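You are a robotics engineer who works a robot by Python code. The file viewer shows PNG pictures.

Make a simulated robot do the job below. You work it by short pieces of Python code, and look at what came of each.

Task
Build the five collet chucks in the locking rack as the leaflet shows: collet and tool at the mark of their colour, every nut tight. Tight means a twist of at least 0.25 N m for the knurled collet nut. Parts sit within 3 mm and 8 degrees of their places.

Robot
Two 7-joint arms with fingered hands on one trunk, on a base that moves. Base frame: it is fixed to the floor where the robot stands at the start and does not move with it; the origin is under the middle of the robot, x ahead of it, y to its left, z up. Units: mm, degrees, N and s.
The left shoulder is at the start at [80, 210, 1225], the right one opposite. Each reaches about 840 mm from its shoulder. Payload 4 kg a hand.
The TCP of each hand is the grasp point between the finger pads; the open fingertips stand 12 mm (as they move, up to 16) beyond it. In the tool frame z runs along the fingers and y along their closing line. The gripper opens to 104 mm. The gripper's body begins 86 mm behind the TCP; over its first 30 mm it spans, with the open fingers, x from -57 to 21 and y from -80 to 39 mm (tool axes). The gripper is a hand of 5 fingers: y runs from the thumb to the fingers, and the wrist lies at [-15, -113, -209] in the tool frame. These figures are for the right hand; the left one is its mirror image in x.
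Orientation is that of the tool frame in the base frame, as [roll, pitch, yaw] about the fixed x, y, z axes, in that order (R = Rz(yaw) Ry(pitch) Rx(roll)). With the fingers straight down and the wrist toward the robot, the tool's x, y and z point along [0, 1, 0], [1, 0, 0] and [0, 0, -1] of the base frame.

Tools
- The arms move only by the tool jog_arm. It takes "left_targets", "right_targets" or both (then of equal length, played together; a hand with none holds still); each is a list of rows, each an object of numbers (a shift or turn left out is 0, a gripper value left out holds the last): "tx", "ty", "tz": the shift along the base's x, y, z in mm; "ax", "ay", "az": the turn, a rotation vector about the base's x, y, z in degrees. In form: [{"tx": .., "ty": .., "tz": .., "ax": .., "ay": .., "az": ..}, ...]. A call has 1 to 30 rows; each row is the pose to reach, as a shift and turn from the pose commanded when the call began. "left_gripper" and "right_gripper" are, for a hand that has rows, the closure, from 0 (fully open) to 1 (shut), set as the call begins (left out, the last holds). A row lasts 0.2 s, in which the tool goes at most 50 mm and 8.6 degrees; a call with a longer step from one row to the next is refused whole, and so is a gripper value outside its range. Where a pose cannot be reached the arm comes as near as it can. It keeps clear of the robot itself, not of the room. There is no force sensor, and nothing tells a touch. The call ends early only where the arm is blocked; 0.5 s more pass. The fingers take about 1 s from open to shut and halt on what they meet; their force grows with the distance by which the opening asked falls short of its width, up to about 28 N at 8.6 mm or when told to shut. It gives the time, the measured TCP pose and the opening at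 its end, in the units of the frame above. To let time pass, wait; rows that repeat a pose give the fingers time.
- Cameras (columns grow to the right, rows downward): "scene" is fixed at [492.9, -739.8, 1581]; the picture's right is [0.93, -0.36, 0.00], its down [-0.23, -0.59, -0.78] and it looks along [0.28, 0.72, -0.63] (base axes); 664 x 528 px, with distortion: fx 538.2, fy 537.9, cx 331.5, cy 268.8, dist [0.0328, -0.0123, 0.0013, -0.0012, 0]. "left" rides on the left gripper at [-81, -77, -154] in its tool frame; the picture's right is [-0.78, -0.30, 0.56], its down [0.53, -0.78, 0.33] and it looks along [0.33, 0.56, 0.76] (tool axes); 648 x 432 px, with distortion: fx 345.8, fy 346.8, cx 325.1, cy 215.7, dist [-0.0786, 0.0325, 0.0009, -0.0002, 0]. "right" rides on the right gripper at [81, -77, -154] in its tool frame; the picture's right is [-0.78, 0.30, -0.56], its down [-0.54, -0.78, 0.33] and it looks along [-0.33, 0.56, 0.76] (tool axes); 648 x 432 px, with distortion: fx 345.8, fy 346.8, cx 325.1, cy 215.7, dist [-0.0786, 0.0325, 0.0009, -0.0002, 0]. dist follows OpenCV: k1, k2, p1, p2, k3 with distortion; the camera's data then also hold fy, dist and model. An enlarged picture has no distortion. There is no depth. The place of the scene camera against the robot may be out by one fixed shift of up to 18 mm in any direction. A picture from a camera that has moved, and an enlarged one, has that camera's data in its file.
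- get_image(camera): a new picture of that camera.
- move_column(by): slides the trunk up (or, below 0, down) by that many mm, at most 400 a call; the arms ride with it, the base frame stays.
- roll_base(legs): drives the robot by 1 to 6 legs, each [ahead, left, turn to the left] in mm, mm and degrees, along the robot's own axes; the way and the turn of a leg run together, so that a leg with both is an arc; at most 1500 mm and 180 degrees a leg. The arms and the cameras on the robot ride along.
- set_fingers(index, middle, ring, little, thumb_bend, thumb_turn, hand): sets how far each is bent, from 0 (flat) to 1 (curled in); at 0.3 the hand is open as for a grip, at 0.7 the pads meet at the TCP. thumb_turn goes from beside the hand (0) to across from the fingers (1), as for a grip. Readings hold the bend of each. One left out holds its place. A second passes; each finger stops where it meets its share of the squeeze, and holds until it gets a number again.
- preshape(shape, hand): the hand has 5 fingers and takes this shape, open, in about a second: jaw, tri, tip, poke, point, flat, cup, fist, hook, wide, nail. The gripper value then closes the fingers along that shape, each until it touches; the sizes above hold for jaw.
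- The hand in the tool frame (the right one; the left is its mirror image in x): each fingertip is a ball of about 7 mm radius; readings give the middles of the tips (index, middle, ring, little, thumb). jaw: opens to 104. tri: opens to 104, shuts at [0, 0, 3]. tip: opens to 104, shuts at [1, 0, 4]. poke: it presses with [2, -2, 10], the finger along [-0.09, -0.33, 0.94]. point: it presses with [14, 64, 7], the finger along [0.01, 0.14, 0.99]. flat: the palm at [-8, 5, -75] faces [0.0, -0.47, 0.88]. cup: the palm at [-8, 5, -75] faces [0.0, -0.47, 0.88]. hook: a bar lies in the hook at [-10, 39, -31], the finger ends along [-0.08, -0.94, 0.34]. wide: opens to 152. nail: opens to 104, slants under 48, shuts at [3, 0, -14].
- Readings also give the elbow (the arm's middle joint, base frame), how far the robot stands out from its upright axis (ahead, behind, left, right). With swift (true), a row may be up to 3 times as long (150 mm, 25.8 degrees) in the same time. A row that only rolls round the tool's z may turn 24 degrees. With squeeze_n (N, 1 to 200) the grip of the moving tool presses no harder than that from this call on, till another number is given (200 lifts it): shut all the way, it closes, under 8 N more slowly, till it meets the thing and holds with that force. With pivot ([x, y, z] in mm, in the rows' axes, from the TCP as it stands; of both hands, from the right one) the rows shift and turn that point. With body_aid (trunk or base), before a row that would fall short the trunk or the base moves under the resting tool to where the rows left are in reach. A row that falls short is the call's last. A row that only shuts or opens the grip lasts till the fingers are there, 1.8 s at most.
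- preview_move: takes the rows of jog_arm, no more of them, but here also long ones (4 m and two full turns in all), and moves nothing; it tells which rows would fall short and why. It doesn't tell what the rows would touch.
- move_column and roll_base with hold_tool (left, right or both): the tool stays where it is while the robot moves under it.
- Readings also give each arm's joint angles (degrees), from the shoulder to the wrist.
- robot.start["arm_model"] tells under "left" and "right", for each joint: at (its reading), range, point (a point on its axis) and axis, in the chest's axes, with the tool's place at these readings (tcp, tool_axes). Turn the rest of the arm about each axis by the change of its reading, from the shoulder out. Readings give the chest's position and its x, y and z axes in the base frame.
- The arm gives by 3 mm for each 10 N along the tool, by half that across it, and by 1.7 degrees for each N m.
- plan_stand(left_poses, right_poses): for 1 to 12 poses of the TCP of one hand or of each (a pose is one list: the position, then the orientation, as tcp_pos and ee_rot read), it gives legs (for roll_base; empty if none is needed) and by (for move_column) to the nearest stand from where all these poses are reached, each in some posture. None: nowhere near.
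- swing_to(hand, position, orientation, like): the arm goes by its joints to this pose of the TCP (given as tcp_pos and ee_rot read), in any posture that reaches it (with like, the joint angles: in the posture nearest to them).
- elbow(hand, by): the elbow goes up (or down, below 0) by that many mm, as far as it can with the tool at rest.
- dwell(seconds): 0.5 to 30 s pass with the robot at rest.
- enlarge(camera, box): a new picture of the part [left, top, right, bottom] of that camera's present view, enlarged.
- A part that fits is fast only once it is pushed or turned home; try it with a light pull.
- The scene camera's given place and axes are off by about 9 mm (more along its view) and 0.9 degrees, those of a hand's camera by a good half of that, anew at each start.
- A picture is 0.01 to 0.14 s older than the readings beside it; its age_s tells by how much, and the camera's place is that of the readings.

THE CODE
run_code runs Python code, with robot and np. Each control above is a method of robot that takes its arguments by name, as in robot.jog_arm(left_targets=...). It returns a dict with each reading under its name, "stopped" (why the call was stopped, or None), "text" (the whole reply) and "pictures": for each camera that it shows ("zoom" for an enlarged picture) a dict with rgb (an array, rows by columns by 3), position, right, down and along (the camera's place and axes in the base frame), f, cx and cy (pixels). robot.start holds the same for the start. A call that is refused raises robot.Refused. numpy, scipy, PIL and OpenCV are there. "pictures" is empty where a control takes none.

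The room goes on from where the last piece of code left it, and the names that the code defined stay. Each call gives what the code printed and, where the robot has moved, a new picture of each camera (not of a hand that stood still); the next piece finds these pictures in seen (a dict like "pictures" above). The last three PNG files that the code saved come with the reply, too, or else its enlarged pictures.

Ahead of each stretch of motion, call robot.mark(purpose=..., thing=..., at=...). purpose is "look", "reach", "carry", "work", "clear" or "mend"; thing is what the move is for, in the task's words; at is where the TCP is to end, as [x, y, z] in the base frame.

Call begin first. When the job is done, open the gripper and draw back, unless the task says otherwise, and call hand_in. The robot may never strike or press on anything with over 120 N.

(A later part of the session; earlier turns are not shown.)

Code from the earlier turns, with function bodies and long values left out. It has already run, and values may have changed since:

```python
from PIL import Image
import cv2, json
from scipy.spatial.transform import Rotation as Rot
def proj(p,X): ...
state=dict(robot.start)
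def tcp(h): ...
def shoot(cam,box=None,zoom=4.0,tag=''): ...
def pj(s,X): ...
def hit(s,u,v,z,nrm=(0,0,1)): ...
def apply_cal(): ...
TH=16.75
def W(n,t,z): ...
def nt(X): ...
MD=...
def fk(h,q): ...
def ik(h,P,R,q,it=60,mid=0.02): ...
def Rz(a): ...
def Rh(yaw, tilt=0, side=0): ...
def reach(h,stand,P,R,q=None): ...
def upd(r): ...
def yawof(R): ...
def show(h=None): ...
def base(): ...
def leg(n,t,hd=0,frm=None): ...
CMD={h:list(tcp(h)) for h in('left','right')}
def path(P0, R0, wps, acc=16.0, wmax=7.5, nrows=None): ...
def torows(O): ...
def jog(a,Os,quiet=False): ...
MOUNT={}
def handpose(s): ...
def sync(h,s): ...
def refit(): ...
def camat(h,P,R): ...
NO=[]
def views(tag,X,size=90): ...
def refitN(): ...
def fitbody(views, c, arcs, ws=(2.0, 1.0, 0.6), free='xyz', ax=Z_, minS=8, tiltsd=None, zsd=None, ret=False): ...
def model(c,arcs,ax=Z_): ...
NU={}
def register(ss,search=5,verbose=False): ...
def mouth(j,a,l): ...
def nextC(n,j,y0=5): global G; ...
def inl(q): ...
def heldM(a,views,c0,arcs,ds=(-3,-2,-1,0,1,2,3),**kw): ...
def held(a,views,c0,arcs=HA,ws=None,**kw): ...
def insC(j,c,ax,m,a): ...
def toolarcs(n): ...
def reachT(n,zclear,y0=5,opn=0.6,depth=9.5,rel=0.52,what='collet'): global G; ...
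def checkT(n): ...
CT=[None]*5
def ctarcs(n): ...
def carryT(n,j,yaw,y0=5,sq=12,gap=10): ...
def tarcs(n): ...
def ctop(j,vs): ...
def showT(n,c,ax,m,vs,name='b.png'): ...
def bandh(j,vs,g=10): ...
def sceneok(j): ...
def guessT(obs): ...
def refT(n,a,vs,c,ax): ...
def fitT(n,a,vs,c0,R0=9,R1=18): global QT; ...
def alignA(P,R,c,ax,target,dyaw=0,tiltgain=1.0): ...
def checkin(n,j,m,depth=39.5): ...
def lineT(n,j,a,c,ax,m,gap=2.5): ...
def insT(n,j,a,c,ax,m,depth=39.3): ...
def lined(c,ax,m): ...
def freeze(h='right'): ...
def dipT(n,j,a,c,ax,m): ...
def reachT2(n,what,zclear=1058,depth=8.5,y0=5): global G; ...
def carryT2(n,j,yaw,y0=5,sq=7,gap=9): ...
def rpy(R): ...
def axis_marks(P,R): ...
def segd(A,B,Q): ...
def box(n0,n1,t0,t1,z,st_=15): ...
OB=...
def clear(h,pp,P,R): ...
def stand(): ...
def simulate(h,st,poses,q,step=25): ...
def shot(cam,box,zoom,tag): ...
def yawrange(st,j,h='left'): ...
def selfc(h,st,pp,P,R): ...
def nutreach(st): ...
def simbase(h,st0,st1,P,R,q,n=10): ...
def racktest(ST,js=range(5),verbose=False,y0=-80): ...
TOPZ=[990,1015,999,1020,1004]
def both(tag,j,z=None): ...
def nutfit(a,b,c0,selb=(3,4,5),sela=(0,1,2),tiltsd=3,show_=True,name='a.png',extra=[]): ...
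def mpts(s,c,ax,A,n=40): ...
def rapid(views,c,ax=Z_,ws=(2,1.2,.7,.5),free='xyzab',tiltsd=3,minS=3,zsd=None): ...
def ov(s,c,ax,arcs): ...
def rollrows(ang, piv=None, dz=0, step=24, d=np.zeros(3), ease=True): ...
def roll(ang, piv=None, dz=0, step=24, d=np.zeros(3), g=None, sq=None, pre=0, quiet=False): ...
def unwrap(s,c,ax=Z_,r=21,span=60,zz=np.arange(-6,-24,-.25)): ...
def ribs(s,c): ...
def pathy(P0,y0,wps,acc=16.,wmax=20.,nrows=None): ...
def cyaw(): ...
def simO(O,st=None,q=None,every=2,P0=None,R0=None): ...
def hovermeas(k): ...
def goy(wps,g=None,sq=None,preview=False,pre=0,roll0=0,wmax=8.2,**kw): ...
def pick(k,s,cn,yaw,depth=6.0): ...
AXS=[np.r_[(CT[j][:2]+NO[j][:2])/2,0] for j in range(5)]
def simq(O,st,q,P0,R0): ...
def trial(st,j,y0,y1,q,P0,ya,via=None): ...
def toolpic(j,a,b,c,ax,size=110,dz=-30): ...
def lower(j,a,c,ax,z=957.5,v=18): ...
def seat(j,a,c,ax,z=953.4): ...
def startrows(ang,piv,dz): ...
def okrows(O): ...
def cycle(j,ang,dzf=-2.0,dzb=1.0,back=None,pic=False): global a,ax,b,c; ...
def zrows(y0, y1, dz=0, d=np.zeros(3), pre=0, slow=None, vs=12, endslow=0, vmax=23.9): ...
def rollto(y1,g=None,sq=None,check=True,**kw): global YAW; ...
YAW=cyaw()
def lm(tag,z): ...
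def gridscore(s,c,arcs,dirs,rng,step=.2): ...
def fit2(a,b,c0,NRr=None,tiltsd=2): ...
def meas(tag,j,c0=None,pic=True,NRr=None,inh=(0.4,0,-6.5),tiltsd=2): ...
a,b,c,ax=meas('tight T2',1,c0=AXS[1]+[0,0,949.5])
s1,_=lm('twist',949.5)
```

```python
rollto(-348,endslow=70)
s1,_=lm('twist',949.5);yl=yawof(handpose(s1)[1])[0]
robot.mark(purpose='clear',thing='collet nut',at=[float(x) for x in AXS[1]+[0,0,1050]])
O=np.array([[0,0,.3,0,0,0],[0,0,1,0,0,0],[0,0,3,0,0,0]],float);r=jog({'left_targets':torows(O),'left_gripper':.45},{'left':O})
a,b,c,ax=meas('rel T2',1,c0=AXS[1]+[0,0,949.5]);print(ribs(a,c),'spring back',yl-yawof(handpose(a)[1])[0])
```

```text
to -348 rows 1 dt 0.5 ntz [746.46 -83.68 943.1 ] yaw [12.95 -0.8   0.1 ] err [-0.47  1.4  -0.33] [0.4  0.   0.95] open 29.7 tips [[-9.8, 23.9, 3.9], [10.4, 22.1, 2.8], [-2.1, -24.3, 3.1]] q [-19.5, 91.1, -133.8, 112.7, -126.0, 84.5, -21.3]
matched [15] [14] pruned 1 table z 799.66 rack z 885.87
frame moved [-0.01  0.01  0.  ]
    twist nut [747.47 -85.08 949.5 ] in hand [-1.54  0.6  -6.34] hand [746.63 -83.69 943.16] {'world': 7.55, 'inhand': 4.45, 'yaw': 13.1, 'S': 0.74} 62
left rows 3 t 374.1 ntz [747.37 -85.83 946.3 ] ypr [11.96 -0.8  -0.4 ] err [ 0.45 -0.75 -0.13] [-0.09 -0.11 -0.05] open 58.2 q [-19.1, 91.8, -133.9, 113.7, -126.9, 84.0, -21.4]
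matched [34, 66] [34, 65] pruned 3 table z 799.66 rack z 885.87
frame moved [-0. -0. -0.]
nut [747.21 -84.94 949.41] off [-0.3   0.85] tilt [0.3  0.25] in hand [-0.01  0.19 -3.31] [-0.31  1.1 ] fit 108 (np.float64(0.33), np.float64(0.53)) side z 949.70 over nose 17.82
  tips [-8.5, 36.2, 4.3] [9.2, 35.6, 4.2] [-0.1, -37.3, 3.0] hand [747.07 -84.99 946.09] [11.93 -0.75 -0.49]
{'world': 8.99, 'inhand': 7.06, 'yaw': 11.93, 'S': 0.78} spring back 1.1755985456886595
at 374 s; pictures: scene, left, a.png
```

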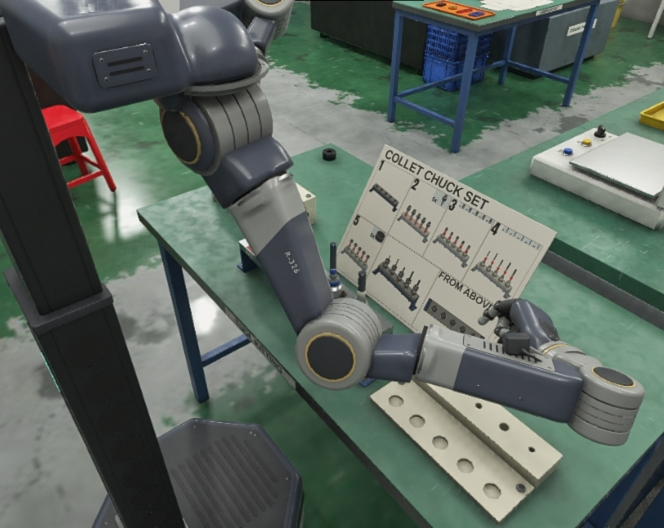

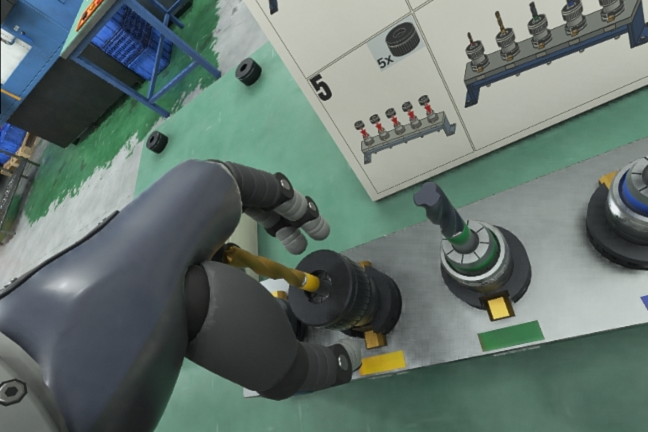

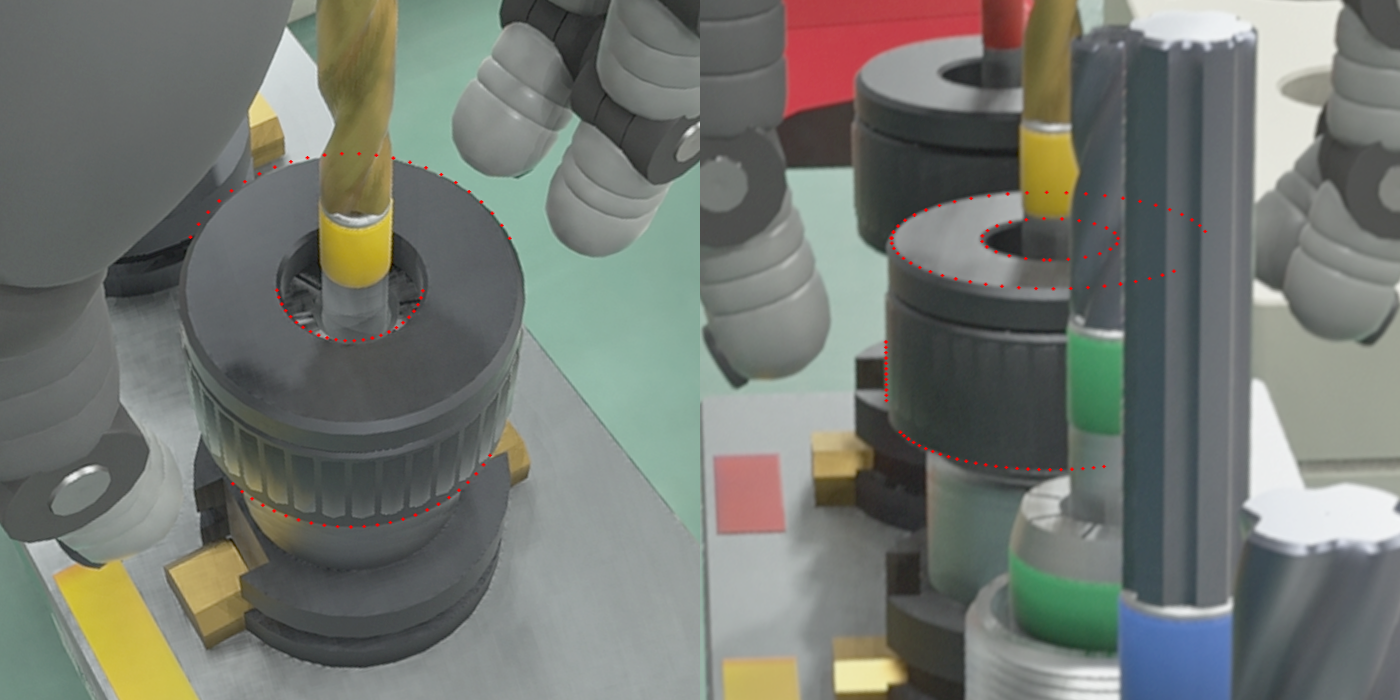

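```python
sync('left',a);AXS=[np.r_[(CT[j][:2]+NO[j][:2])/2,0] for j in range(5)]
print('right cam',nt(b['p']),nt(b['R'][:,2]))
def swivel(h,st,P,R,q,zel):
    # move in the null space till the elbow is at height zel (as near as it gets)
    q=np.array(q,float);m=MD[h];n_,t_,hd,z=st;Rb=Rz(TH+hd);C=W(n_,t_,z)
    for it in range(80):
        p,Rr,pts,axs=fk(h,q);J=np.r_[np.cross(axs,p-pts).T,200*axs.T];v=np.linalg.svd(J)[2][-1];ez=pts[3][2]+z
        if abs(ez-zel)<4: break
        dz=fk(h,q+v*.5)[2][3][2]-pts[3][2]
        if abs(dz)<.01: break
        q2=q+v*np.sign(dz*(zel-ez))*min(3,abs(zel-ez)/abs(dz)*.5)
        if (q2<m['rg'][:,0]+2).any() or (q2>m['rg'][:,1]-2).any(): break
        q,e,_=ik(h,Rb.T@(P-C),Rb.T@R,q2,it=8,mid=0)
    return q
def strokes(st,j,y0,y1,q,zel=None,n=2):
    Pl=AXS[j]+[0,0,947]
    if zel: q=swivel('left',st,Pl,Rh(y0),q,zel)
    o=[]
    for k in range(n):
        q,s=simq(rollrows(y1-y0),st,q,Pl,Rh(y0));o.append('F '+s);qe=q;q,s=simq(rollrows(y0-y1),st,q,Pl,Rh(y1));o.append('B '+s)
    return q,qe,o
for st in [(570,-40,-15,1320),(540,0,-30,1320),(520,40,-45,1320)]:
    print(st,nutreach(st))
    for j,k,ya in((2,'b',0),(3,'c',-60),(4,'e',20)):
        P0=NU[k]-[0,0,6];q,e,pp=reach('left',st,P0,Rh(ya),[45,55,-80,45,35,-40,20]);y0=-45
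        Ph=AXS[j]+[0,0,TOPZ[j]+27];wp=[(P0+[0,0,70],ya,35,40),(W(1050,60,1060),ya,45,90),(Ph+W(60,35,24),y0,45,25),(Ph,y0,20)]
        q,s=simq(pathy(P0,ya,wp,wmax=8),st,q,P0,Rh(ya));print('  T',j+1,'carry',s,q.round())
        q,s=simq(pathy(Ph,y0,[(AXS[j]+[0,0,947],y0)]),st,q,Ph,Rh(y0))
        for zel in(None,1090):
            q1,qe,o=strokes(st,j,y0,-260,q,zel);print('      ',zel,o[0],'|',o[1],'|',o[3],qe.round())
```

```text
sync left [ 0.15  0.09 -0.34] [-0.2  -0.07 -0.08]
right cam [ 699.77 -619.5  1123.19] [ 0.6   0.59 -0.54]
(570, -40, -15, 1320) {'a': (0, -35, 95, 28), 'b': (0, 10, 61, 95), 'c': (0, -60, 29, 22), 'd': (0, 30, 81, 60), 'e': (0, 30, 51, 96)}
  T 3 carry e0 m6 45 ez 1067 dq 12 sc -44 (63, 'cam', 'leaf') [ -14.   78. -108.  127.   36.  -99.  114.]
       None F e0 m6 -95 ez 1182 dq 73 sc 44 (8, 'wrist', 'tools') | B e123 m6 -94 ez 1022 dq 44 sc 64 (8, 'wrist', 'tools') | B e123 m6 -95 ez 1022 dq 44 sc 64 (8, 'wrist', 'tools') [ -30.   79. -110.   74.  -72.   96.   39.]
       1090 F e0 m6 29 ez 1096 dq 43 sc 44 (8, 'wrist', 'tools') | B e0 m6 61 ez 1040 dq 28 sc 44 (8, 'wrist', 'tools') | B e0 m6 61 ez 1040 dq 28 sc 44 (8, 'wrist', 'tools') [ -29.   74. -105.   74.  103. -100. -140.]
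  T 4 carry e0 m6 33 ez 1121 dq 15 sc -48 (-7, 'cam', 'leaf') [ -22.   84. -101.  113.   45.  -93.  108.]
       None F e0 m6 34 ez 1184 dq 49 sc 44 (24, 'wrist', 'tools') | B e0 m6 59 ez 1037 dq 30 sc 44 (24, 'wrist', 'tools') | B e0 m6 59 ez 1037 dq 30 sc 44 (24, 'wrist', 'tools') [ -43.   74.  -98.   50.  101. -106. -150.]
       1090 F e0 m6 50 ez 1090 dq 38 sc 44 (24, 'wrist', 'tools') | B e0 m6 59 ez 1037 dq 30 sc 44 (24, 'wrist', 'tools') | B e0 m6 59 ez 1037 dq 30 sc 44 (24, 'wrist', 'tools') [ -43.   74.  -98.   50.  101. -106. -150.]
  T 5 carry e0 m6 38 ez 1028 dq 17 sc -26 (1, 'upper', 'tools') [-69.  31. -13.  94. -22. -99.  43.]
       None F e10 m6 73 ez 1032 dq 29 sc 13 (9, 'upper', 'tools') | B e2 m6 61 ez 1070 dq 32 sc 18 (9, 'wrist', 'tools') | B e2 m6 61 ez 1070 dq 32 sc 18 (9, 'wrist', 'tools') [ -68.   74.  -86.    4.   90. -111. -170.]
       1090 F e10 m6 58 ez 1086 dq 34 sc 13 (9, 'wrist', 'tools') | B e2 m6 61 ez 1070 dq 32 sc 18 (9, 'wrist', 'tools') | B e2 m6 61 ez 1070 dq 32 sc 18 (9, 'wrist', 'tools') [ -68.   74.  -86.    4.   90. -111. -170.]
(540, 0, -30, 1320) {'a': (0, -35, 96, 31), 'b': (0, 10, 64, 95), 'c': (0, -60, 34, 26), 'd': (0, 30, 83, 60), 'e': (0, 30, 54, 96)}
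  T 3 carry e0 m6 46 ez 1020 dq 11 sc -20 (63, 'cam', 'leaf') [ -20.    8.  -51.  126.  -25. -109.   44.]
       None F e0 m6 73 ez 1020 dq 33 sc 48 (8, 'wrist', 'tools') | B e0 m6 61 ez 1039 dq 29 sc 47 (8, 'wrist', 'tools') | B e0 m6 61 ez 1039 dq 29 sc 47 (8, 'wrist', 'tools') [ -15.   74. -104.   74.  103. -100. -138.]
       1090 F e0 m6 65 ez 1020 dq 26 sc 2 (8, 'wrist', 'tools') | B e0 m6 61 ez 1039 dq 29 sc 47 (8, 'wrist', 'tools') | B e0 m6 61 ez 1039 dq 29 sc 47 (8, 'wrist', 'tools') [ -15.   74. -104.   74.  103. -100. -138.]
  T 4 carry e0 m6 33 ez 1108 dq 17 sc 14 (-7, 'cam', 'leaf') [ -10.   85. -102.  112.   46.  -94.  110.]
       None F e0 m6 33 ez 1186 dq 48 sc 65 (24, 'wrist', 'tools') | B e0 m6 59 ez 1036 dq 30 sc 63 (24, 'wrist', 'tools') | B e0 m6 59 ez 1036 dq 30 sc 63 (24, 'wrist', 'tools') [ -29.   73.  -98.   50.  101. -105. -149.]
       1090 F e0 m6 49 ez 1091 dq 37 sc 65 (24, 'wrist', 'tools') | B e0 m6 59 ez 1036 dq 30 sc 63 (24, 'wrist', 'tools') | B e0 m6 59 ez 1036 dq 30 sc 63 (24, 'wrist', 'tools') [ -29.   73.  -98.   50.  101. -105. -149.]
  T 5 carry e0 m6 39 ez 1025 dq 15 sc 53 (4, 'upper', 'tools') [-69.  31.   5.  94. -30. -97.  38.]
       None F e6 m6 74 ez 1030 dq 29 sc 72 (4, 'upper', 'tools') | B e1 m6 66 ez 1058 dq 43 sc 64 (9, 'wrist', 'tools') | B e1 m6 66 ez 1058 dq 43 sc 64 (9, 'wrist', 'tools') [ -54.   74.  -85.    4.   90. -111. -170.]
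       1090 F e6 m6 74 ez 1030 dq 29 sc 72 (4, 'upper', 'tools') | B e1 m6 66 ez 1058 dq 43 sc 64 (9, 'wrist', 'tools') | B e1 m6 66 ez 1058 dq 43 sc 64 (9, 'wrist', 'tools') [ -54.   74.  -85.    4.   90. -111. -170.]
(520, 40, -45, 1320) {'a': (0, -35, 98, 33), 'b': (0, 10, 67, 95), 'c': (0, -60, 40, 27), 'd': (0, 30, 85, 60), 'e': (0, 30, 56, 96)}
  T 3 carry e0 m6 47 ez 1020 dq 10 sc 13 (63, 'cam', 'leaf') [  -8.    6.  -51.  128.  -28. -109.   45.]
       None F e0 m6 72 ez 1020 dq 33 sc 63 (8, 'wrist', 'tools') | B e0 m6 60 ez 1046 dq 32 sc 62 (8, 'wrist', 'tools') | B e0 m6 60 ez 1046 dq 32 sc 62 (8, 'wrist', 'tools') [  -0.   73. -104.   77.  103.  -99. -135.]
       1090 F e0 m6 66 ez 1020 dq 27 sc -26 (8, 'wrist', 'tools') | B e0 m6 60 ez 1046 dq 32 sc 62 (8, 'wrist', 'tools') | B e0 m6 60 ez 1046 dq 32 sc 62 (8, 'wrist', 'tools') [  -0.   73. -104.   77.  103.  -99. -135.]
  T 4 carry e0 m6 34 ez 1029 dq 26 sc 65 (-7, 'cam', 'leaf') [   4.   82. -100.  114.   45.  -97.  111.]
       None F e0 m6 31 ez 1188 dq 47 sc 99 (24, 'wrist', 'tools') | B e0 m6 59 ez 1032 dq 29 sc 99 (24, 'wrist', 'tools') | B e0 m6 59 ez 1032 dq 29 sc 99 (24, 'wrist', 'tools') [ -13.   73.  -98.   54.  102. -105. -146.]
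       1090 F e0 m6 47 ez 1093 dq 38 sc 99 (24, 'wrist', 'tools') | B e0 m6 59 ez 1032 dq 29 sc 99 (24, 'wrist', 'tools') | B e0 m6 59 ez 1032 dq 29 sc 99 (24, 'wrist', 'tools') [ -13.   73.  -98.   54.  102. -105. -146.]
  T 5 carry e0 m6 44 ez 1022 dq 22 sc 85 (8, 'upper', 'tools') [-70.  32.  23.  96. -38. -94.  33.]
       None F e0 m6 74 ez 1028 dq 30 sc 114 (-5, 'upper', 'tools') | B e0 m6 61 ez 1067 dq 32 sc 131 (9, 'wrist', 'tools') | B e0 m6 59 ez 1070 dq 33 sc 135 (9, 'wrist', 'tools') [ -35.   73.  -84.   14.   89. -111. -166.]
       1090 F e0 m6 67 ez 1036 dq 28 sc 31 (9, 'wrist', 'tools') | B e0 m6 61 ez 1066 dq 32 sc 131 (9, 'wrist', 'tools') | B e0 m6 59 ez 1070 dq 33 sc 135 (9, 'wrist', 'tools') [ -35.   73.  -84.   14.   89. -111. -166.]
at 374 s; pictures: none, as the robot has not moved
```

```python
from scipy.optimize import minimize
st0=stand();print(st0)
PR0,RR0=CMD['right'];mp,mR=MOUNT['right']
def rview(P,R,X):
    p=camat('right',P,R);return proj(p,X)
Xs=np.array([AXS[0]+W(dn,0,z) for dn,z in((0,900),(-35,950),(35,950),(-35,1055),(35,1055))])
print(rview(PR0,RR0,Xs).round())
HP=np.array([[0,23,11],[0,-25,11],[0,30,0],[-10,60,-55],[20,55,-60],[-55,45,-70],[0,-55,-40],[0,45,-100]],float)
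def leafclear(P,R,dn,dt):
    Q=nt(P+HP@R.T)+[dn,dt,0];return min(np.linalg.norm(OB['leaf']-q_,axis=1).min() for q_ in Q)-10
FS=[(540-st0[0],-60-st0[1]),(635-st0[0],-50-st0[1]),(600-st0[0],-30-st0[1])]
print([round(leafclear(PR0,RR0,*f)) for f in FS])
def rcost(x,pr=False):
    P=PR0+W(*x[:3]*10);R=Rot.from_rotvec(np.radians(W(*x[3:]*2))).as_matrix()@RR0;uv=rview(P,R,Xs);q,e,pp=reach('right',st0,P,R,state['right_joint angles'])
    lc=min(leafclear(P,R,*f) for f in FS);pen=np.maximum(0,28-uv[:,0]).sum()+np.maximum(0,20-uv[:,1]).sum()+np.maximum(0,uv[:,0]-250).sum()+np.maximum(0,uv[:,1]-300).sum()+3*e+max(0,50-lc)+2*max(0,abs(q[5])-110)+max(0,30-q[3])
    if pr: print(nt(P),yawof(R),uv.round().tolist(),q.round(),e,lc,pp[3].round(),nt(camat('right',P,R)['position']));return P,R
    return pen+.05*(x**2).sum()
best=min([minimize(rcost,np.array(x0,float),method='Powell',options=dict(maxfev=700,xtol=.1,ftol=.01)) for x0 in([-6,0,0,0,0,0],[-6,2,0,-8,0,0],[-6,0,0,0,8,0])],key=lambda r:r.fun)
print(best.fun,best.x.round(1));PK2=rcost(best.x,True)
```

```text
(np.float64(448.94917326396694), np.float64(-79.45671668021903), np.float64(0.14999999999999858), np.float64(1319.7))
[[ 63. 151.]
 [ 23. 123.]
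 [ 80. 115.]
 [-13.  38.]
 [ 57.  38.]]
[53, 4, -1]
7.9090107971374355 [-5.5  0.   6.3 -2.8 -0.4  1.9]
[ 745.06 -529.78 1055.51] [ 35.75 -19.67  32.65] [[123.0, 144.0], [94.0, 119.0], [141.0, 113.0], [77.0, 47.0], [130.0, 46.0]] [  99.   53.  -60.   64.  109. -112.  -60.] 0.011334547485061878 50.06628729105478 [ 474. -518. 1131.] [ 647.88 -612.23 1193.32]
at 374 s; pictures: none, as the robot has not moved
```

```python
sS=shoot('scene',None,2,'wide');apply_cal();print(sS['img'].shape,sS['f'],sS['cx'],sS['cy'])
im=sS['img'].copy()
def drawl(im,s,pts,col):
    u=pj(s,np.array(pts));cv2.polylines(im,[u.astype(np.int32)],False,col,1,cv2.LINE_AA)
for t_ in range(-900,500,100): drawl(im,sS,[W(617,t_,800),W(660,t_,800)],(255,0,0));cv2.putText(im,str(t_),tuple(int(x) for x in pj(sS,W(660,t_,800))),0,.45,(255,255,0),1)
for z in(0,250):
    drawl(im,sS,[W(449+300*np.cos(x),-79+300*np.sin(x),z) for x in np.linspace(0,2*np.pi,50)],(0,255,255) if z else (255,0,255))
Image.fromarray(im).save('a.png')
print(state['stands out'])
```

```text
(1048, 1324, 3) 1075.6 660.5991764926071 534.3413179233851
[443.0, 270.0, 290.0, 711.0]
at 374 s; pictures: a.png
```

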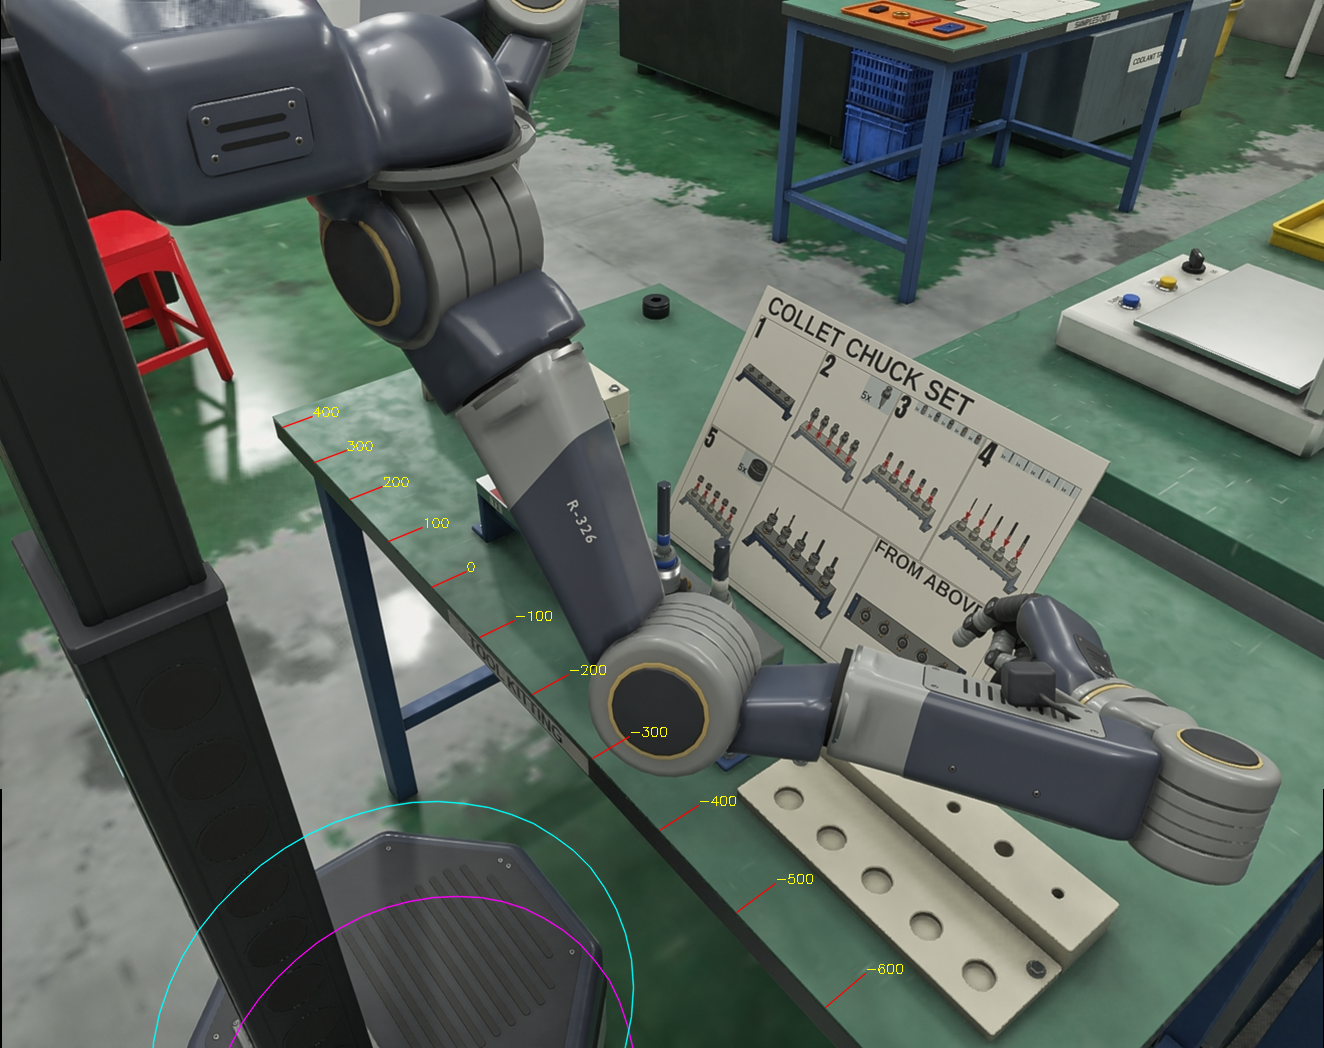

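```python
for uv in[(1140,1046),(1322,852),(1230,950)]: print(nt(hit(sS,*uv,800)))
for uv in [(385,833),(515,847),(603,950),(310,870),(185,1040)]: print([nt(hit(sS,*uv,z)).round() for z in(200,250)])
for st in[(540,-60,0,1320),(555,-80,0,1320),(600,-30,0,1320),(630,-50,0,1320),(640,-20,0,1320),(640,-80,0,1320)]: print(st,nutreach(st))
print(state['left_joint angles'],YAW,nt(CMD['left'][0]))
```

```text
[ 776.32 -762.36  800.  ]
[1046.   -764.25  800.  ]
[ 899.39 -763.19  800.  ]
[array([558., 192., 200.]), array([547., 154., 250.])]
[array([699.,  49., 200.]), array([684.,  17., 250.])]
[array([ 705., -168.,  200.]), array([ 689., -192.,  250.])]
[array([441., 201., 200.]), array([435., 164., 250.])]
[array([209.,  63., 200.]), array([211.,  31., 250.])]
(540, -60, 0, 1320) {'a': (0, -35, 81, 38), 'b': (0, 10, 32, 95), 'c': (32, -60, 4, -9), 'd': (0, 30, 65, 60), 'e': (0, 30, 16, 96)}
(555, -80, 0, 1320) {'a': (0, -35, 84, 38), 'b': (0, 10, 39, 95), 'c': (17, -60, 4, -7), 'd': (0, 30, 66, 60), 'e': (0, 30, 22, 96)}
(600, -30, 0, 1320) {'a': (0, -35, 89, 38), 'b': (0, -10, 53, 95), 'c': (4, -60, 4, 10), 'd': (0, 30, 80, 60), 'e': (0, 30, 48, 96)}
(630, -50, 0, 1320) {'a': (0, -35, 95, 33), 'b': (0, -10, 62, 95), 'c': (0, -60, 29, 27), 'd': (0, 30, 84, 60), 'e': (0, 30, 55, 96)}
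(640, -20, 0, 1320) {'a': (0, -35, 94, 38), 'b': (0, -10, 64, 95), 'c': (0, -60, 25, 30), 'd': (0, 30, 87, 60), 'e': (0, 30, 61, 96)}
(640, -80, 0, 1320) {'a': (0, -35, 98, 15), 'b': (0, 10, 66, 95), 'c': (0, -60, 39, 28), 'd': (0, 30, 83, 60), 'e': (0, 30, 54, 96)}
[-19.1, 91.8, -133.9, 113.7, -126.9, 84.0, -21.4] -348 [747.07 -84.99 946.09]
at 374 s; pictures: none, as the robot has not moved
```

```python
for k,ys,sts in(('c',(-50,-70,-90),[(n_,t_) for n_ in(600,635) for t_ in(-80,-150,-220,-290)]),('b',(0,20),[(n_,t_) for n_ in(540,570) for t_ in(-150,-220,-290)]),('e',(20,35),[(580,-50),(600,-80),(570,-20)])):
    for s_ in sts:
        st=(*s_,0,1320);o=[]
        for y in ys:
            P=NU[k]-[0,0,6];q,e,pp=reach('left',st,P,Rh(y),[20,50,-70,60,50,-50,-20]);o.append('y%d e%.0f q4 %.0f el%s %s'%(y,e,q[3],pp[3].round().astype(int).tolist(),clear('left',pp,P,Rh(y))[:3]))
        print(k,s_,' | '.join(o))
```

```text
c (600, -80) y-50 e0 q4 28 el[905, 104, 1127] (5, 'fore', 'leaf') | y-70 e0 q4 7 el[918, 65, 1153] (19, 'fore', 'leaf') | y-90 e21 q4 4 el[920, 60, 1158] (26, 'fore', 'leaf')
c (600, -150) y-50 e0 q4 40 el[889, 92, 1111] (1, 'fore', 'leaf') | y-70 e0 q4 25 el[909, 68, 1130] (17, 'fore', 'leaf') | y-90 e9 q4 4 el[926, 23, 1157] (15, 'fore', 'leaf')
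c (600, -220) y-50 e0 q4 46 el[869, 64, 1102] (-9, 'fore', 'leaf') | y-70 e0 q4 31 el[895, 45, 1121] (5, 'fore', 'leaf') | y-90 e2 q4 4 el[928, -13, 1156] (2, 'fore', 'leaf')
c (600, -290) y-50 e0 q4 47 el[849, 26, 1099] (-23, 'fore', 'leaf') | y-70 e0 q4 33 el[882, 8, 1120] (-12, 'fore', 'leaf') | y-90 e1 q4 4 el[926, -49, 1156] (-9, 'fore', 'leaf')
c (635, -80) y-50 e0 q4 42 el[925, 133, 1109] (16, 'fore', 'leaf') | y-70 e0 q4 30 el[939, 117, 1124] (39, 'fore', 'leaf') | y-90 e1 q4 4 el[952, 58, 1156] (37, 'fore', 'leaf')
c (635, -150) y-50 e0 q4 51 el[901, 114, 1094] (9, 'fore', 'leaf') | y-70 e0 q4 41 el[922, 102, 1110] (31, 'fore', 'leaf') | y-90 e0 q4 22 el[948, 64, 1135] (36, 'fore', 'leaf')
c (635, -220) y-50 e0 q4 57 el[875, 82, 1086] (-2, 'fore', 'leaf') | y-70 e0 q4 46 el[902, 73, 1103] (17, 'fore', 'leaf') | y-90 e0 q4 29 el[935, 43, 1127] (22, 'fore', 'leaf')
c (635, -290) y-50 e0 q4 58 el[851, 39, 1083] (-17, 'fore', 'leaf') | y-70 e0 q4 47 el[884, 32, 1102] (-1, 'fore', 'leaf') | y-90 e0 q4 30 el[923, 7, 1126] (2, 'fore', 'leaf')
b (540, -150) y0 e0 q4 32 el[814, 157, 1116] (96, 'wrist', 'table') | y20 e0 q4 33 el[818, 137, 1112] (96, 'wrist', 'table')
b (540, -220) y0 e0 q4 26 el[813, 107, 1126] (96, 'wrist', 'table') | y20 e0 q4 29 el[812, 91, 1117] (93, 'fore', 'leaf')
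b (540, -290) y0 e0 q4 10 el[830, 41, 1147] (96, 'wrist', 'table') | y20 e0 q4 20 el[819, 38, 1133] (78, 'fore', 'leaf')
b (570, -150) y0 e0 q4 45 el[811, 172, 1096] (96, 'wrist', 'table') | y20 e0 q4 45 el[816, 151, 1090] (96, 'wrist', 'table')
b (570, -220) y0 e0 q4 40 el[807, 124, 1105] (96, 'wrist', 'table') | y20 e0 q4 42 el[808, 104, 1095] (96, 'wrist', 'table')
b (570, -290) y0 e0 q4 29 el[814, 68, 1120] (96, 'wrist', 'table') | y20 e0 q4 35 el[809, 55, 1108] (82, 'upper', 'tools')
e (580, -50) y20 e0 q4 38 el[804, 305, 1103] (97, 'wrist', 'table') | y35 e0 q4 38 el[812, 289, 1099] (96, 'wrist', 'table')
e (600, -80) y20 e0 q4 41 el[805, 286, 1098] (97, 'wrist', 'table') | y35 e0 q4 42 el[812, 271, 1093] (96, 'wrist', 'table')
e (570, -20) y20 e0 q4 39 el[802, 324, 1102] (97, 'wrist', 'table') | y35 e0 q4 38 el[812, 308, 1100] (96, 'wrist', 'table')
at 374 s; pictures: none, as the robot has not moved
```

```python
def leave(yaw0,zup,y_lift,y_roll,wps,wmax=8.3,slow=None):
    # lift off the chuck (turning a little), unwind by pure rolls, then travel
    P0=CMD['left'][0];P1=np.r_[P0[:2],zup];O1=pathy(P0,yaw0,[(P1,y_lift,45)],wmax=wmax,acc=24)
    n=int(np.ceil(abs(y_roll-y_lift)/23.9+.6));w=np.ones(n);w[0]=.7;w[-1]=.7;u=np.cumsum(w)/w.sum();O2=O1[-1]+np.c_[np.zeros((n,5)),(y_roll-y_lift)*u]
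    O3=O2[-1]+pathy(P1,y_roll,wps,wmax=wmax,acc=20);return np.vstack([O1,O2,O3])
FE=(588,-40);dB=W(FE[0]-stand()[0],FE[1]-stand()[1],0);Pe=NU['e']+[0,0,48]-dB;print(nt(Pe))
O=leave(-348.07,1046,-328,-85,[(W(850,110,1040),-40,48,80),(Pe+W(-30,-25,50),17,48,40),(Pe,25,35)]);print(len(O))
Or=path(*CMD['right'],[(PK2[0],PK2[1],12)],nrows=len(O))
r=robot.preview_move(left_targets=torows(O),right_targets=torows(Or));print(r['text'][:600])
q=simO(O)
```

```text
[1066.31  314.75  872.22]
30
left hand would fall short: row 27, 28, 29, 30 (row 27: joint 5, 7 at its end (1 is at the shoulder); short by 31.0 mm and 7.0 degrees; another posture of the arm reaches the last pose; with body_aid the robot looks for a place from which the rows are in reach)
left fingertips at the last pose, as now bent (base frame): [[963.0, 626.0, 869.0], [951.0, 639.0, 869.0], [908.0, 622.0, 927.0], [899.0, 630.0, 934.0], [903.0, 584.0, 869.0]]
right fingertips at the last pose, as now bent (base frame): [[879.0, -273.0, 1061.0], [883.0, -325.0, 1087.0], [896.0, -337.0, 1085.0], [907.0, -346.0, 1084.0], 
   0 [747. -85. 965.] 16 err 0 [ -16.   91. -128.  114. -124.   89.  -24.] elbow [ 818.   65. 1341.] (47, 'wrist', 'tools') 43
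   2 [ 747.  -85. 1032.] 29 err 0 [ -15.  100. -117.  114. -106.   97.  -21.] elbow [ 813.   71. 1382.] (106, 'wrist', 'tools') 9
   4 [ 747.  -85. 1046.] 48 err 0 [ -17.  102. -115.  107.  -92.  100.  -10.] elbow [ 809.   60. 1391.] (119, 'wrist', 'tools') 28
   6 [ 747.  -85. 1046.] 95 err 0 [ -17.  100. -115.   89.  -69.  102.   15.] elbow [ 811.   61. 1380.] (119, 'wrist', 'tools') 111
   8 [ 747.  -85. 1046.] 142 err 0 [  -7.   95. -111.   81.  -54.   98.   44.] elbow [ 823.  113. 1356.] (119, 'wrist', 'tools') 188
   10 [ 747.  -85. 1046.] -171 err 0 [  10.   90. -104.   87.  -51.   82.   78.] elbow [ 816.  203. 1326.] (118, 'wrist', 'tools') 205
   12 [ 747.  -85. 1046.] -125 err 0 [  29.   87. -103.  105.  -62.   56.  118.] elbow [ 778.  292. 1312.] (119, 'wrist', 'tools') 121
   14 [ 747.  -85. 1046.] -85 err 0 [  41.   54.  -88.  122. -113.   72.  169.] elbow [ 694.  306. 1145.] (119, 'wrist', 'tools') 61
   16 [ 771.  -39. 1045.] -74 err 0 [  52.   39.  -81.  124. -121.   86.  163.] elbow [ 623.  288. 1084.] (135, 'wrist', 'tools') 73
   18 [ 811.   36. 1042.] -57 err 0 [  66.   31.  -75.  124. -126.   91.  160.] elbow [ 569.  274. 1060.] (160, 'wrist', 'tools') 99
   20 [ 854.  106. 1033.] -40 err 0 [  69.   26.  -65.  119. -133.   92.  159.] elbow [ 553.  254. 1048.] (187, 'cam', 'tools') 142
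   22 [ 907.  165. 1004.] -23 err 0 [  63.   23.  -53.  109. -144.   86.  161.] elbow [ 560.  232. 1040.] (181, 'upper', 'table') 181
   24 [963. 219. 969.] -5 err 0 [  51.   24.  -40.   96. -156.   77.  169.] elbow [ 583.  220. 1039.] (169, 'wrist', 'stand') 198
   25 [991. 246. 951.] 3 err 4 [  39.   24.  -24.   87. -162.   72.  170.] elbow [ 603.  203. 1039.] (151, 'wrist', 'stand') 190
   26 [1019.  273.  933.] 12 err 19 [  35.   28.  -17.   77. -162.   66.  170.] elbow [ 622.  205. 1046.] (133, 'wrist', 'stand') 188
   27 [1043.  295.  908.] 19 err 31 [  32.   31.  -12.   66. -162.   59.  170.] elbow [ 640.  207. 1053.] (113, 'wrist', 'stand') 187
   28 [1060.  309.  884.] 23 err 37 [  30.   34.   -9.   57. -162.   52.  170.] elbow [ 653.  209. 1060.] (94, 'wrist', 'stand') 186
   29 [1066.  315.  872.] 25 err 40 [  30.   35.   -8.   52. -162.   49.  170.] elbow [ 660.  210. 1064.] (87, 'wrist', 'stand') 186
at 374 s; pictures: scene
```

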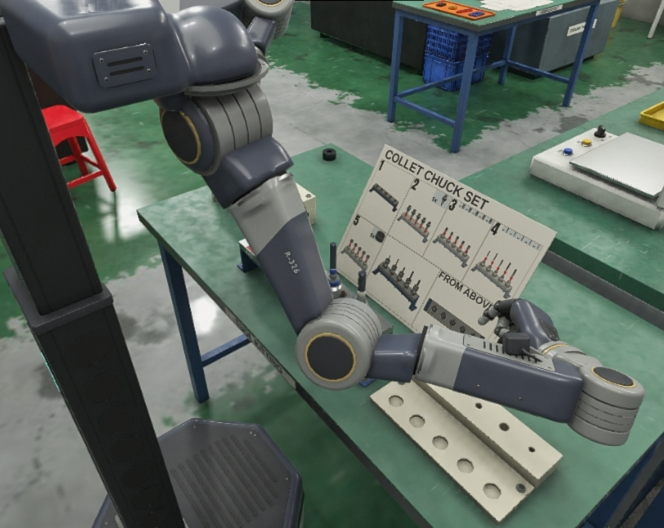

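```python
def leave2(yaw0,zr,y_roll,zup,y_up,wps,wmax=8.3):
    P0=CMD['left'][0];P1=np.r_[P0[:2],zr];O1=pathy(P0,yaw0,[(P1,yaw0+8,45)],wmax=wmax,acc=30) if zr>P0[2]+1 else np.zeros((0,6));y1=yaw0+(8 if len(O1) else 0)
    n=int(np.ceil(abs(y_roll-y1)/23.9+.6));w=np.ones(n);w[0]=.7;w[-1]=.7;u=np.cumsum(w)/w.sum();O2=(O1[-1] if len(O1) else 0)+np.c_[np.zeros((n,5)),(y_roll-y1)*u]
    O3=O2[-1]+pathy(P1,y_roll,[(np.r_[P0[:2],zup],y_up,48,14)]+wps,wmax=wmax,acc=22);return np.vstack([O1,O2]),O3
for zr in(968,985):
  for yr in(-60,-45):
    Oa,Ob=leave2(-348.07,zr,yr,1050,yr+12,[(W(850,110,1040),-20,48,80),(Pe+W(-30,-25,50),17,48,40),(Pe,25,35)]);O=np.vstack([Oa,Ob]);print(zr,yr,len(Oa),len(Ob))
    r=robot.preview_move(left_targets=torows(O[:30]));print(r['text'].split('left fingertips')[0][:400])
```

```text
968 -60 15 16
left hand would fall short: row 17, 18, 19, 27, 28, 29, 30 (row 17: joint 5, 7 at its end (1 is at the shoulder); short by 10.0 mm and 2.0 degrees; another posture of the arm reaches the last pose; with body_aid the robot looks for a place from which the rows are in reach)

968 -45 15 16
left hand would fall short: row 20 (row 20: the arm would meet the robot's body; short by 42.0 mm and 2.0 degrees; another posture of the arm reaches the last pose; with body_aid the robot looks for a place from which the rows are in reach)

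985 -60 15 15
left hand would fall short: row 17 (row 17: the arm would meet the robot's body; short by 36.0 mm and 7.0 degrees; another posture of the arm reaches the last pose; with body_aid the robot looks for a place from which the rows are in reach)

985 -45 15 15
left hand would fall short: row 19 (row 19: the arm would meet the robot's body; short by 12.0 mm and 1.0 degrees; another posture of the arm reaches the last pose; with body_aid the robot looks for a place from which the rows are in reach)
at 374 s; pictures: scene
```

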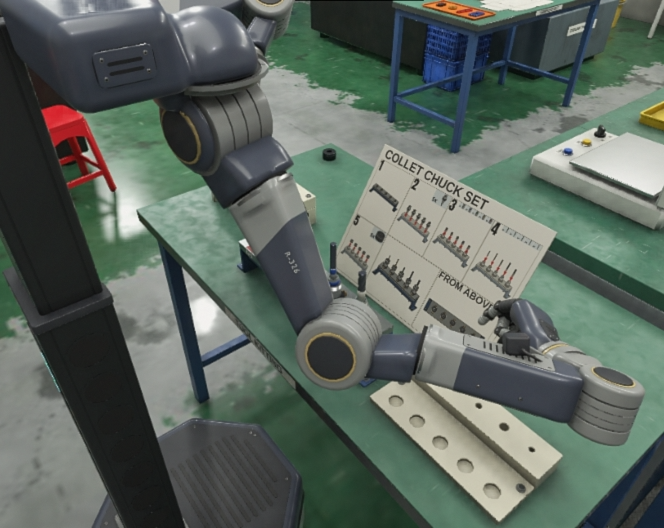

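```python
P0=CMD['left'][0]
wp=[(np.r_[P0[:2],1048],-335,48,14),(W(860,100,1040),-335,48,80),(Pe+W(-30,-25,50),-335,48,40),(Pe,-335,35)]
O=pathy(P0,-348.07,wp,wmax=8.2,acc=20);Or=path(*CMD['right'],[(PK2[0],PK2[1],12)],nrows=len(O))
r=robot.preview_move(left_targets=torows(O),right_targets=torows(Or));print(len(O),r['text'].split('left fingertips')[0][:600])
q=simO(O)
stE=(*FE,0.15,1320);Pn=NU['e']+[0,0,48];q=simO(pathy(Pn,-335,[(Pn-[0,0,54],-335)]),st=stE,q=q,P0=Pn,R0=Rh(25),every=9)
st3=(440,nt(AXS[2])[1]+6,.15,1320);dB2=W(st3[0]-FE[0],st3[1]-FE[1],0);print(nt(NU['e']+dB2))
Pc=NU['e']+dB2+[0,0,120];q=simO(pathy(Pn-[0,0,54],-335,[(Pn+[0,0,72],-335)]),st=stE,q=q,P0=Pn-[0,0,54],R0=Rh(25),every=9)
Ph=AXS[2]+[0,0,TOPZ[2]+27];Oc=pathy(Pc,-335,[(W(900,20,1060),-270,45,80),(Ph+W(25,20,32),-205,45,20),(Ph,-200,20)],wmax=8.2);q=simO(Oc,st=st3,q=q,P0=Pc,R0=Rh(25))
q=simO(pathy(Ph,-200,[(AXS[2]+[0,0,947],-200)]),st=st3,q=q,P0=Ph,R0=Rh(-200),every=9)
for y0,y1 in((-200,-355),(-355,-112),(-112,-355),(-355,-112)):
    q,s=simq(zrows(y0,y1),st3,q,AXS[2]+[0,0,947],Rh(y0));print(y0,y1,s,q.round())
```

```text
16 every row is in reach

   0 [747. -85. 965.] 14 err 0 [ -15.   92. -128.  115. -125.   88.  -25.] elbow [ 818.   66. 1341.] (47, 'wrist', 'tools') 42
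   2 [ 751.  -79. 1047.] 25 err 0 [ -12.  102. -115.  118. -108.   96.  -25.] elbow [ 814.   89. 1392.] (118, 'wrist', 'tools') 10
   4 [ 799.    1. 1044.] 25 err 0 [  11.  103. -117.  125. -119.   90.  -36.] elbow [ 806.  202. 1397.] (124, 'wrist', 'tools') 58
   6 [ 849.   79. 1037.] 25 err 0 [  35.  100. -117.  125. -132.   82.  -54.] elbow [ 755.  313. 1380.] (145, 'wrist', 'tools') 109
   8 [ 905.  148. 1010.] 25 err 0 [  50.   93. -117.  115. -140.   70.  -72.] elbow [ 701.  372. 1344.] (179, 'wrist', 'tools') 171
   10 [963. 211. 971.] 25 err 0 [  56.   85. -117.   99. -142.   59.  -87.] elbow [ 677.  388. 1304.] (171, 'wrist', 'stand') 237
   12 [1020.  272.  932.] 25 err 0 [  55.   79. -115.   79. -139.   47. -102.] elbow [ 679.  383. 1270.] (133, 'wrist', 'stand') 268
   14 [1060.  309.  883.] 25 err 0 [  49.   72. -114.   59. -134.   37. -113.] elbow [ 698.  361. 1236.] (94, 'wrist', 'stand') 254
   15 [1066.  315.  872.] 25 err 0 [  48.   70. -114.   55. -133.   35. -115.] elbow [ 703.  354. 1228.] (87, 'wrist', 'stand') 250
   0 [1205.  354.  862.] 25 err 0 [  46.   69. -114.   52. -132.   34. -117.] elbow [ 846.  388. 1223.] (140, 'wrist', 'table') 247
   3 [1205.  354.  818.] 25 err 0 [  43.   64. -114.   43. -133.   29. -117.] elbow [ 853.  368. 1197.] (97, 'wrist', 'table') 236
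[1057.37  236.25  824.22]
   0 [1205.  354.  834.] 25 err 0 [  44.   66. -114.   47. -133.   31. -117.] elbow [ 850.  376. 1206.] (113, 'wrist', 'table') 240
   4 [1205.  354.  944.] 25 err 0 [  51.   79. -111.   64. -126.   43. -119.] elbow [ 835.  411. 1271.] (223, 'wrist', 'table') 263
   0 [1051.  227.  949.] 28 err 0 [  51.   80. -111.   67. -129.   46. -113.] elbow [ 687.  294. 1274.] (156, 'wrist', 'stand') 264
   2 [1019.  183.  973.] 41 err 0 [  49.   82. -110.   79. -134.   63.  -90.] elbow [ 698.  288. 1289.] (123, 'cam', 'leaf') 263
   4 [ 981.  131. 1001.] 57 err 0 [  41.   87. -111.   88. -128.   82.  -67.] elbow [ 729.  264. 1315.] (97, 'cam', 'leaf') 251
   6 [ 942.   78. 1029.] 72 err 0 [  31.   93. -111.   90. -114.   95.  -46.] elbow [ 762.  222. 1346.] (98, 'cam', 'leaf') 234
   8 [ 905.   28. 1052.] 88 err 0 [  21.   99. -112.   89.  -96.  101.  -26.] elbow [ 785.  173. 1376.] (113, 'cam', 'leaf') 221
   10 [ 872.  -15. 1060.] 104 err 0 [  12.  101. -114.   85.  -81.  104.   -8.] elbow [ 797.  132. 1388.] (123, 'cam', 'leaf') 207
   12 [ 841.  -55. 1059.] 120 err 0 [   7.  101. -114.   81.  -69.  105.    9.] elbow [ 805.  104. 1385.] (131, 'cam', 'leaf') 200
   14 [ 810.  -95. 1059.] 136 err 0 [   3.   99. -112.   79.  -60.  103.   26.] elbow [ 809.   87. 1375.] (144, 'cam', 'leaf') 198
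   16 [ 780. -134. 1058.] 151 err 0 [   1.   96. -109.   78.  -54.  100.   44.] elbow [ 813.   78. 1359.] (143, 'wrist', 'tools') 198
   18 [ 753. -159. 1034.] 159 err 0 [  -0.   91. -107.   79.  -55.   95.   54.] elbow [ 816.   71. 1332.] (108, 'wrist', 'tools') 198
   19 [ 747. -164. 1026.] 160 err 0 [  -0.   89. -107.   79.  -56.   94.   56.] elbow [ 816.   69. 1322.] (98, 'wrist', 'tools') 198
   0 [ 747. -164. 1011.] 160 err 0 [  -1.   87. -107.   79.  -58.   93.   55.] elbow [ 816.   68. 1311.] (85, 'wrist', 'tools') 198
   3 [ 747. -164.  947.] 160 err 0 [  -2.   78. -109.   73.  -66.   90.   52.] elbow [ 811.   61. 1265.] (34, 'wrist', 'tools') 191
-200 -355 e0 m6 -97 ez 1265 dq 14 sc 63 (8, 'wrist', 'tools') [ -11.   89. -131.  114. -135.   84.  -33.]
-355 -112 e0 m6 -97 ez 1198 dq 19 sc 63 (8, 'wrist', 'tools') [  35.   65. -106.  101.  -90.   54.  128.]
-112 -355 e0 m6 -98 ez 1190 dq 19 sc 63 (8, 'wrist', 'tools') [ -11.   89. -131.  114. -135.   84.  -33.]
-355 -112 e0 m6 -97 ez 1198 dq 19 sc 63 (8, 'wrist', 'tools') [  35.   65. -106.  101.  -90.   54.  128.]
at 374 s; pictures: scene
```

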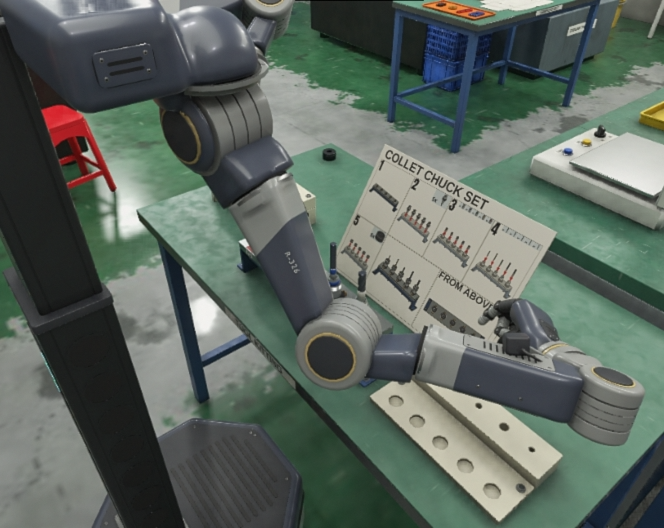

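```python
robot.mark(purpose='reach',thing='collet nut',at=[float(x) for x in NU['e']-[0,0,6]])
r=jog({'left_targets':torows(O),'right_targets':torows(Or)},{'left':O,'right':Or});YAW=-335
print(nt(state['left_elbow']),nt(state['right_elbow']),state['stands out'])
def drive(n,t):
    before={h:tcp(h) for h in('left','right')};b0=base();r=upd(robot.roll_base(legs=[leg(n,t)]));print('base',base(),'t',state['t'],r['text'].split('\n')[0][:200])
    for h in before:
        P,R=tcp(h);CMD[h]=[CMD[h][0]+P-before[h][0],R@before[h][1].T@CMD[h][1]]
    show()
if not r.get('stopped') and np.linalg.norm(tcp('left')[0]-Pe)<4 and np.linalg.norm(tcp('right')[0]-PK2[0])<5:
    drive(*FE)
    sA,cn=hovermeas('e')
```

```text
left rows 16 t 378.4 ntz [1065.94  313.71  873.5 ] ypr [24.86 -0.7  -0.5 ] err [-0.38 -1.03  1.28] [-0.03  0.04 -0.14] open 57.8 q [45.8, 76.1, -124.4, 56.8, -129.6, 30.6, -105.8]
right rows 16 t 378.4 ntz [ 745.96 -530.18 1057.1 ] ypr [ 35.54 -19.82  32.76] err [ 0.89 -0.4   1.59] [ 0.17 -0.07 -0.17] open 32.7 q [96.7, 49.8, -52.1, 64.1, 103.2, -115.9, -59.1]
[ 722.09  353.08 1260.8 ] [ 486.01 -504.89 1121.9 ] [679.0, 270.0, 501.0, 706.0]
base [ 583.74  -43.48   -0.05 1322.  ] t 380.4 t: 380.4
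left ntz [1205.95  351.78  871.8 ] ypr [24.85 -0.6  -0.4 ] open 57.8 q [45.8, 76.1, -124.4, 56.8, -129.6, 30.6, -105.8] elbow [ 862.12  391.55 1264.  ]
right ntz [ 884.04 -490.18 1057.  ] ypr [ 35.61 -19.8   32.86] open 32.7 q [96.7, 49.8, -52.1, 64.2, 103.2, -116.0, -59.1] elbow [ 624.92 -464.93 1118.7 ]
matched [1] [1] pruned 0 table z 799.65 rack z 885.86
frame moved [-0.01 -0.   -0.01]
nut [1205.38  354.98  824.2 ] moved [0.  0.8 0. ] {(220, 0): (40, -0.1, 0.04), (220, 1): (40, 0.02, 0.08), (220, 2): (40, -0.32, 0.06)} GN [-0.18  0.26  0.15  0.01  0.01 -0.01]
at 380 s; pictures: scene, right, left, a.png
```

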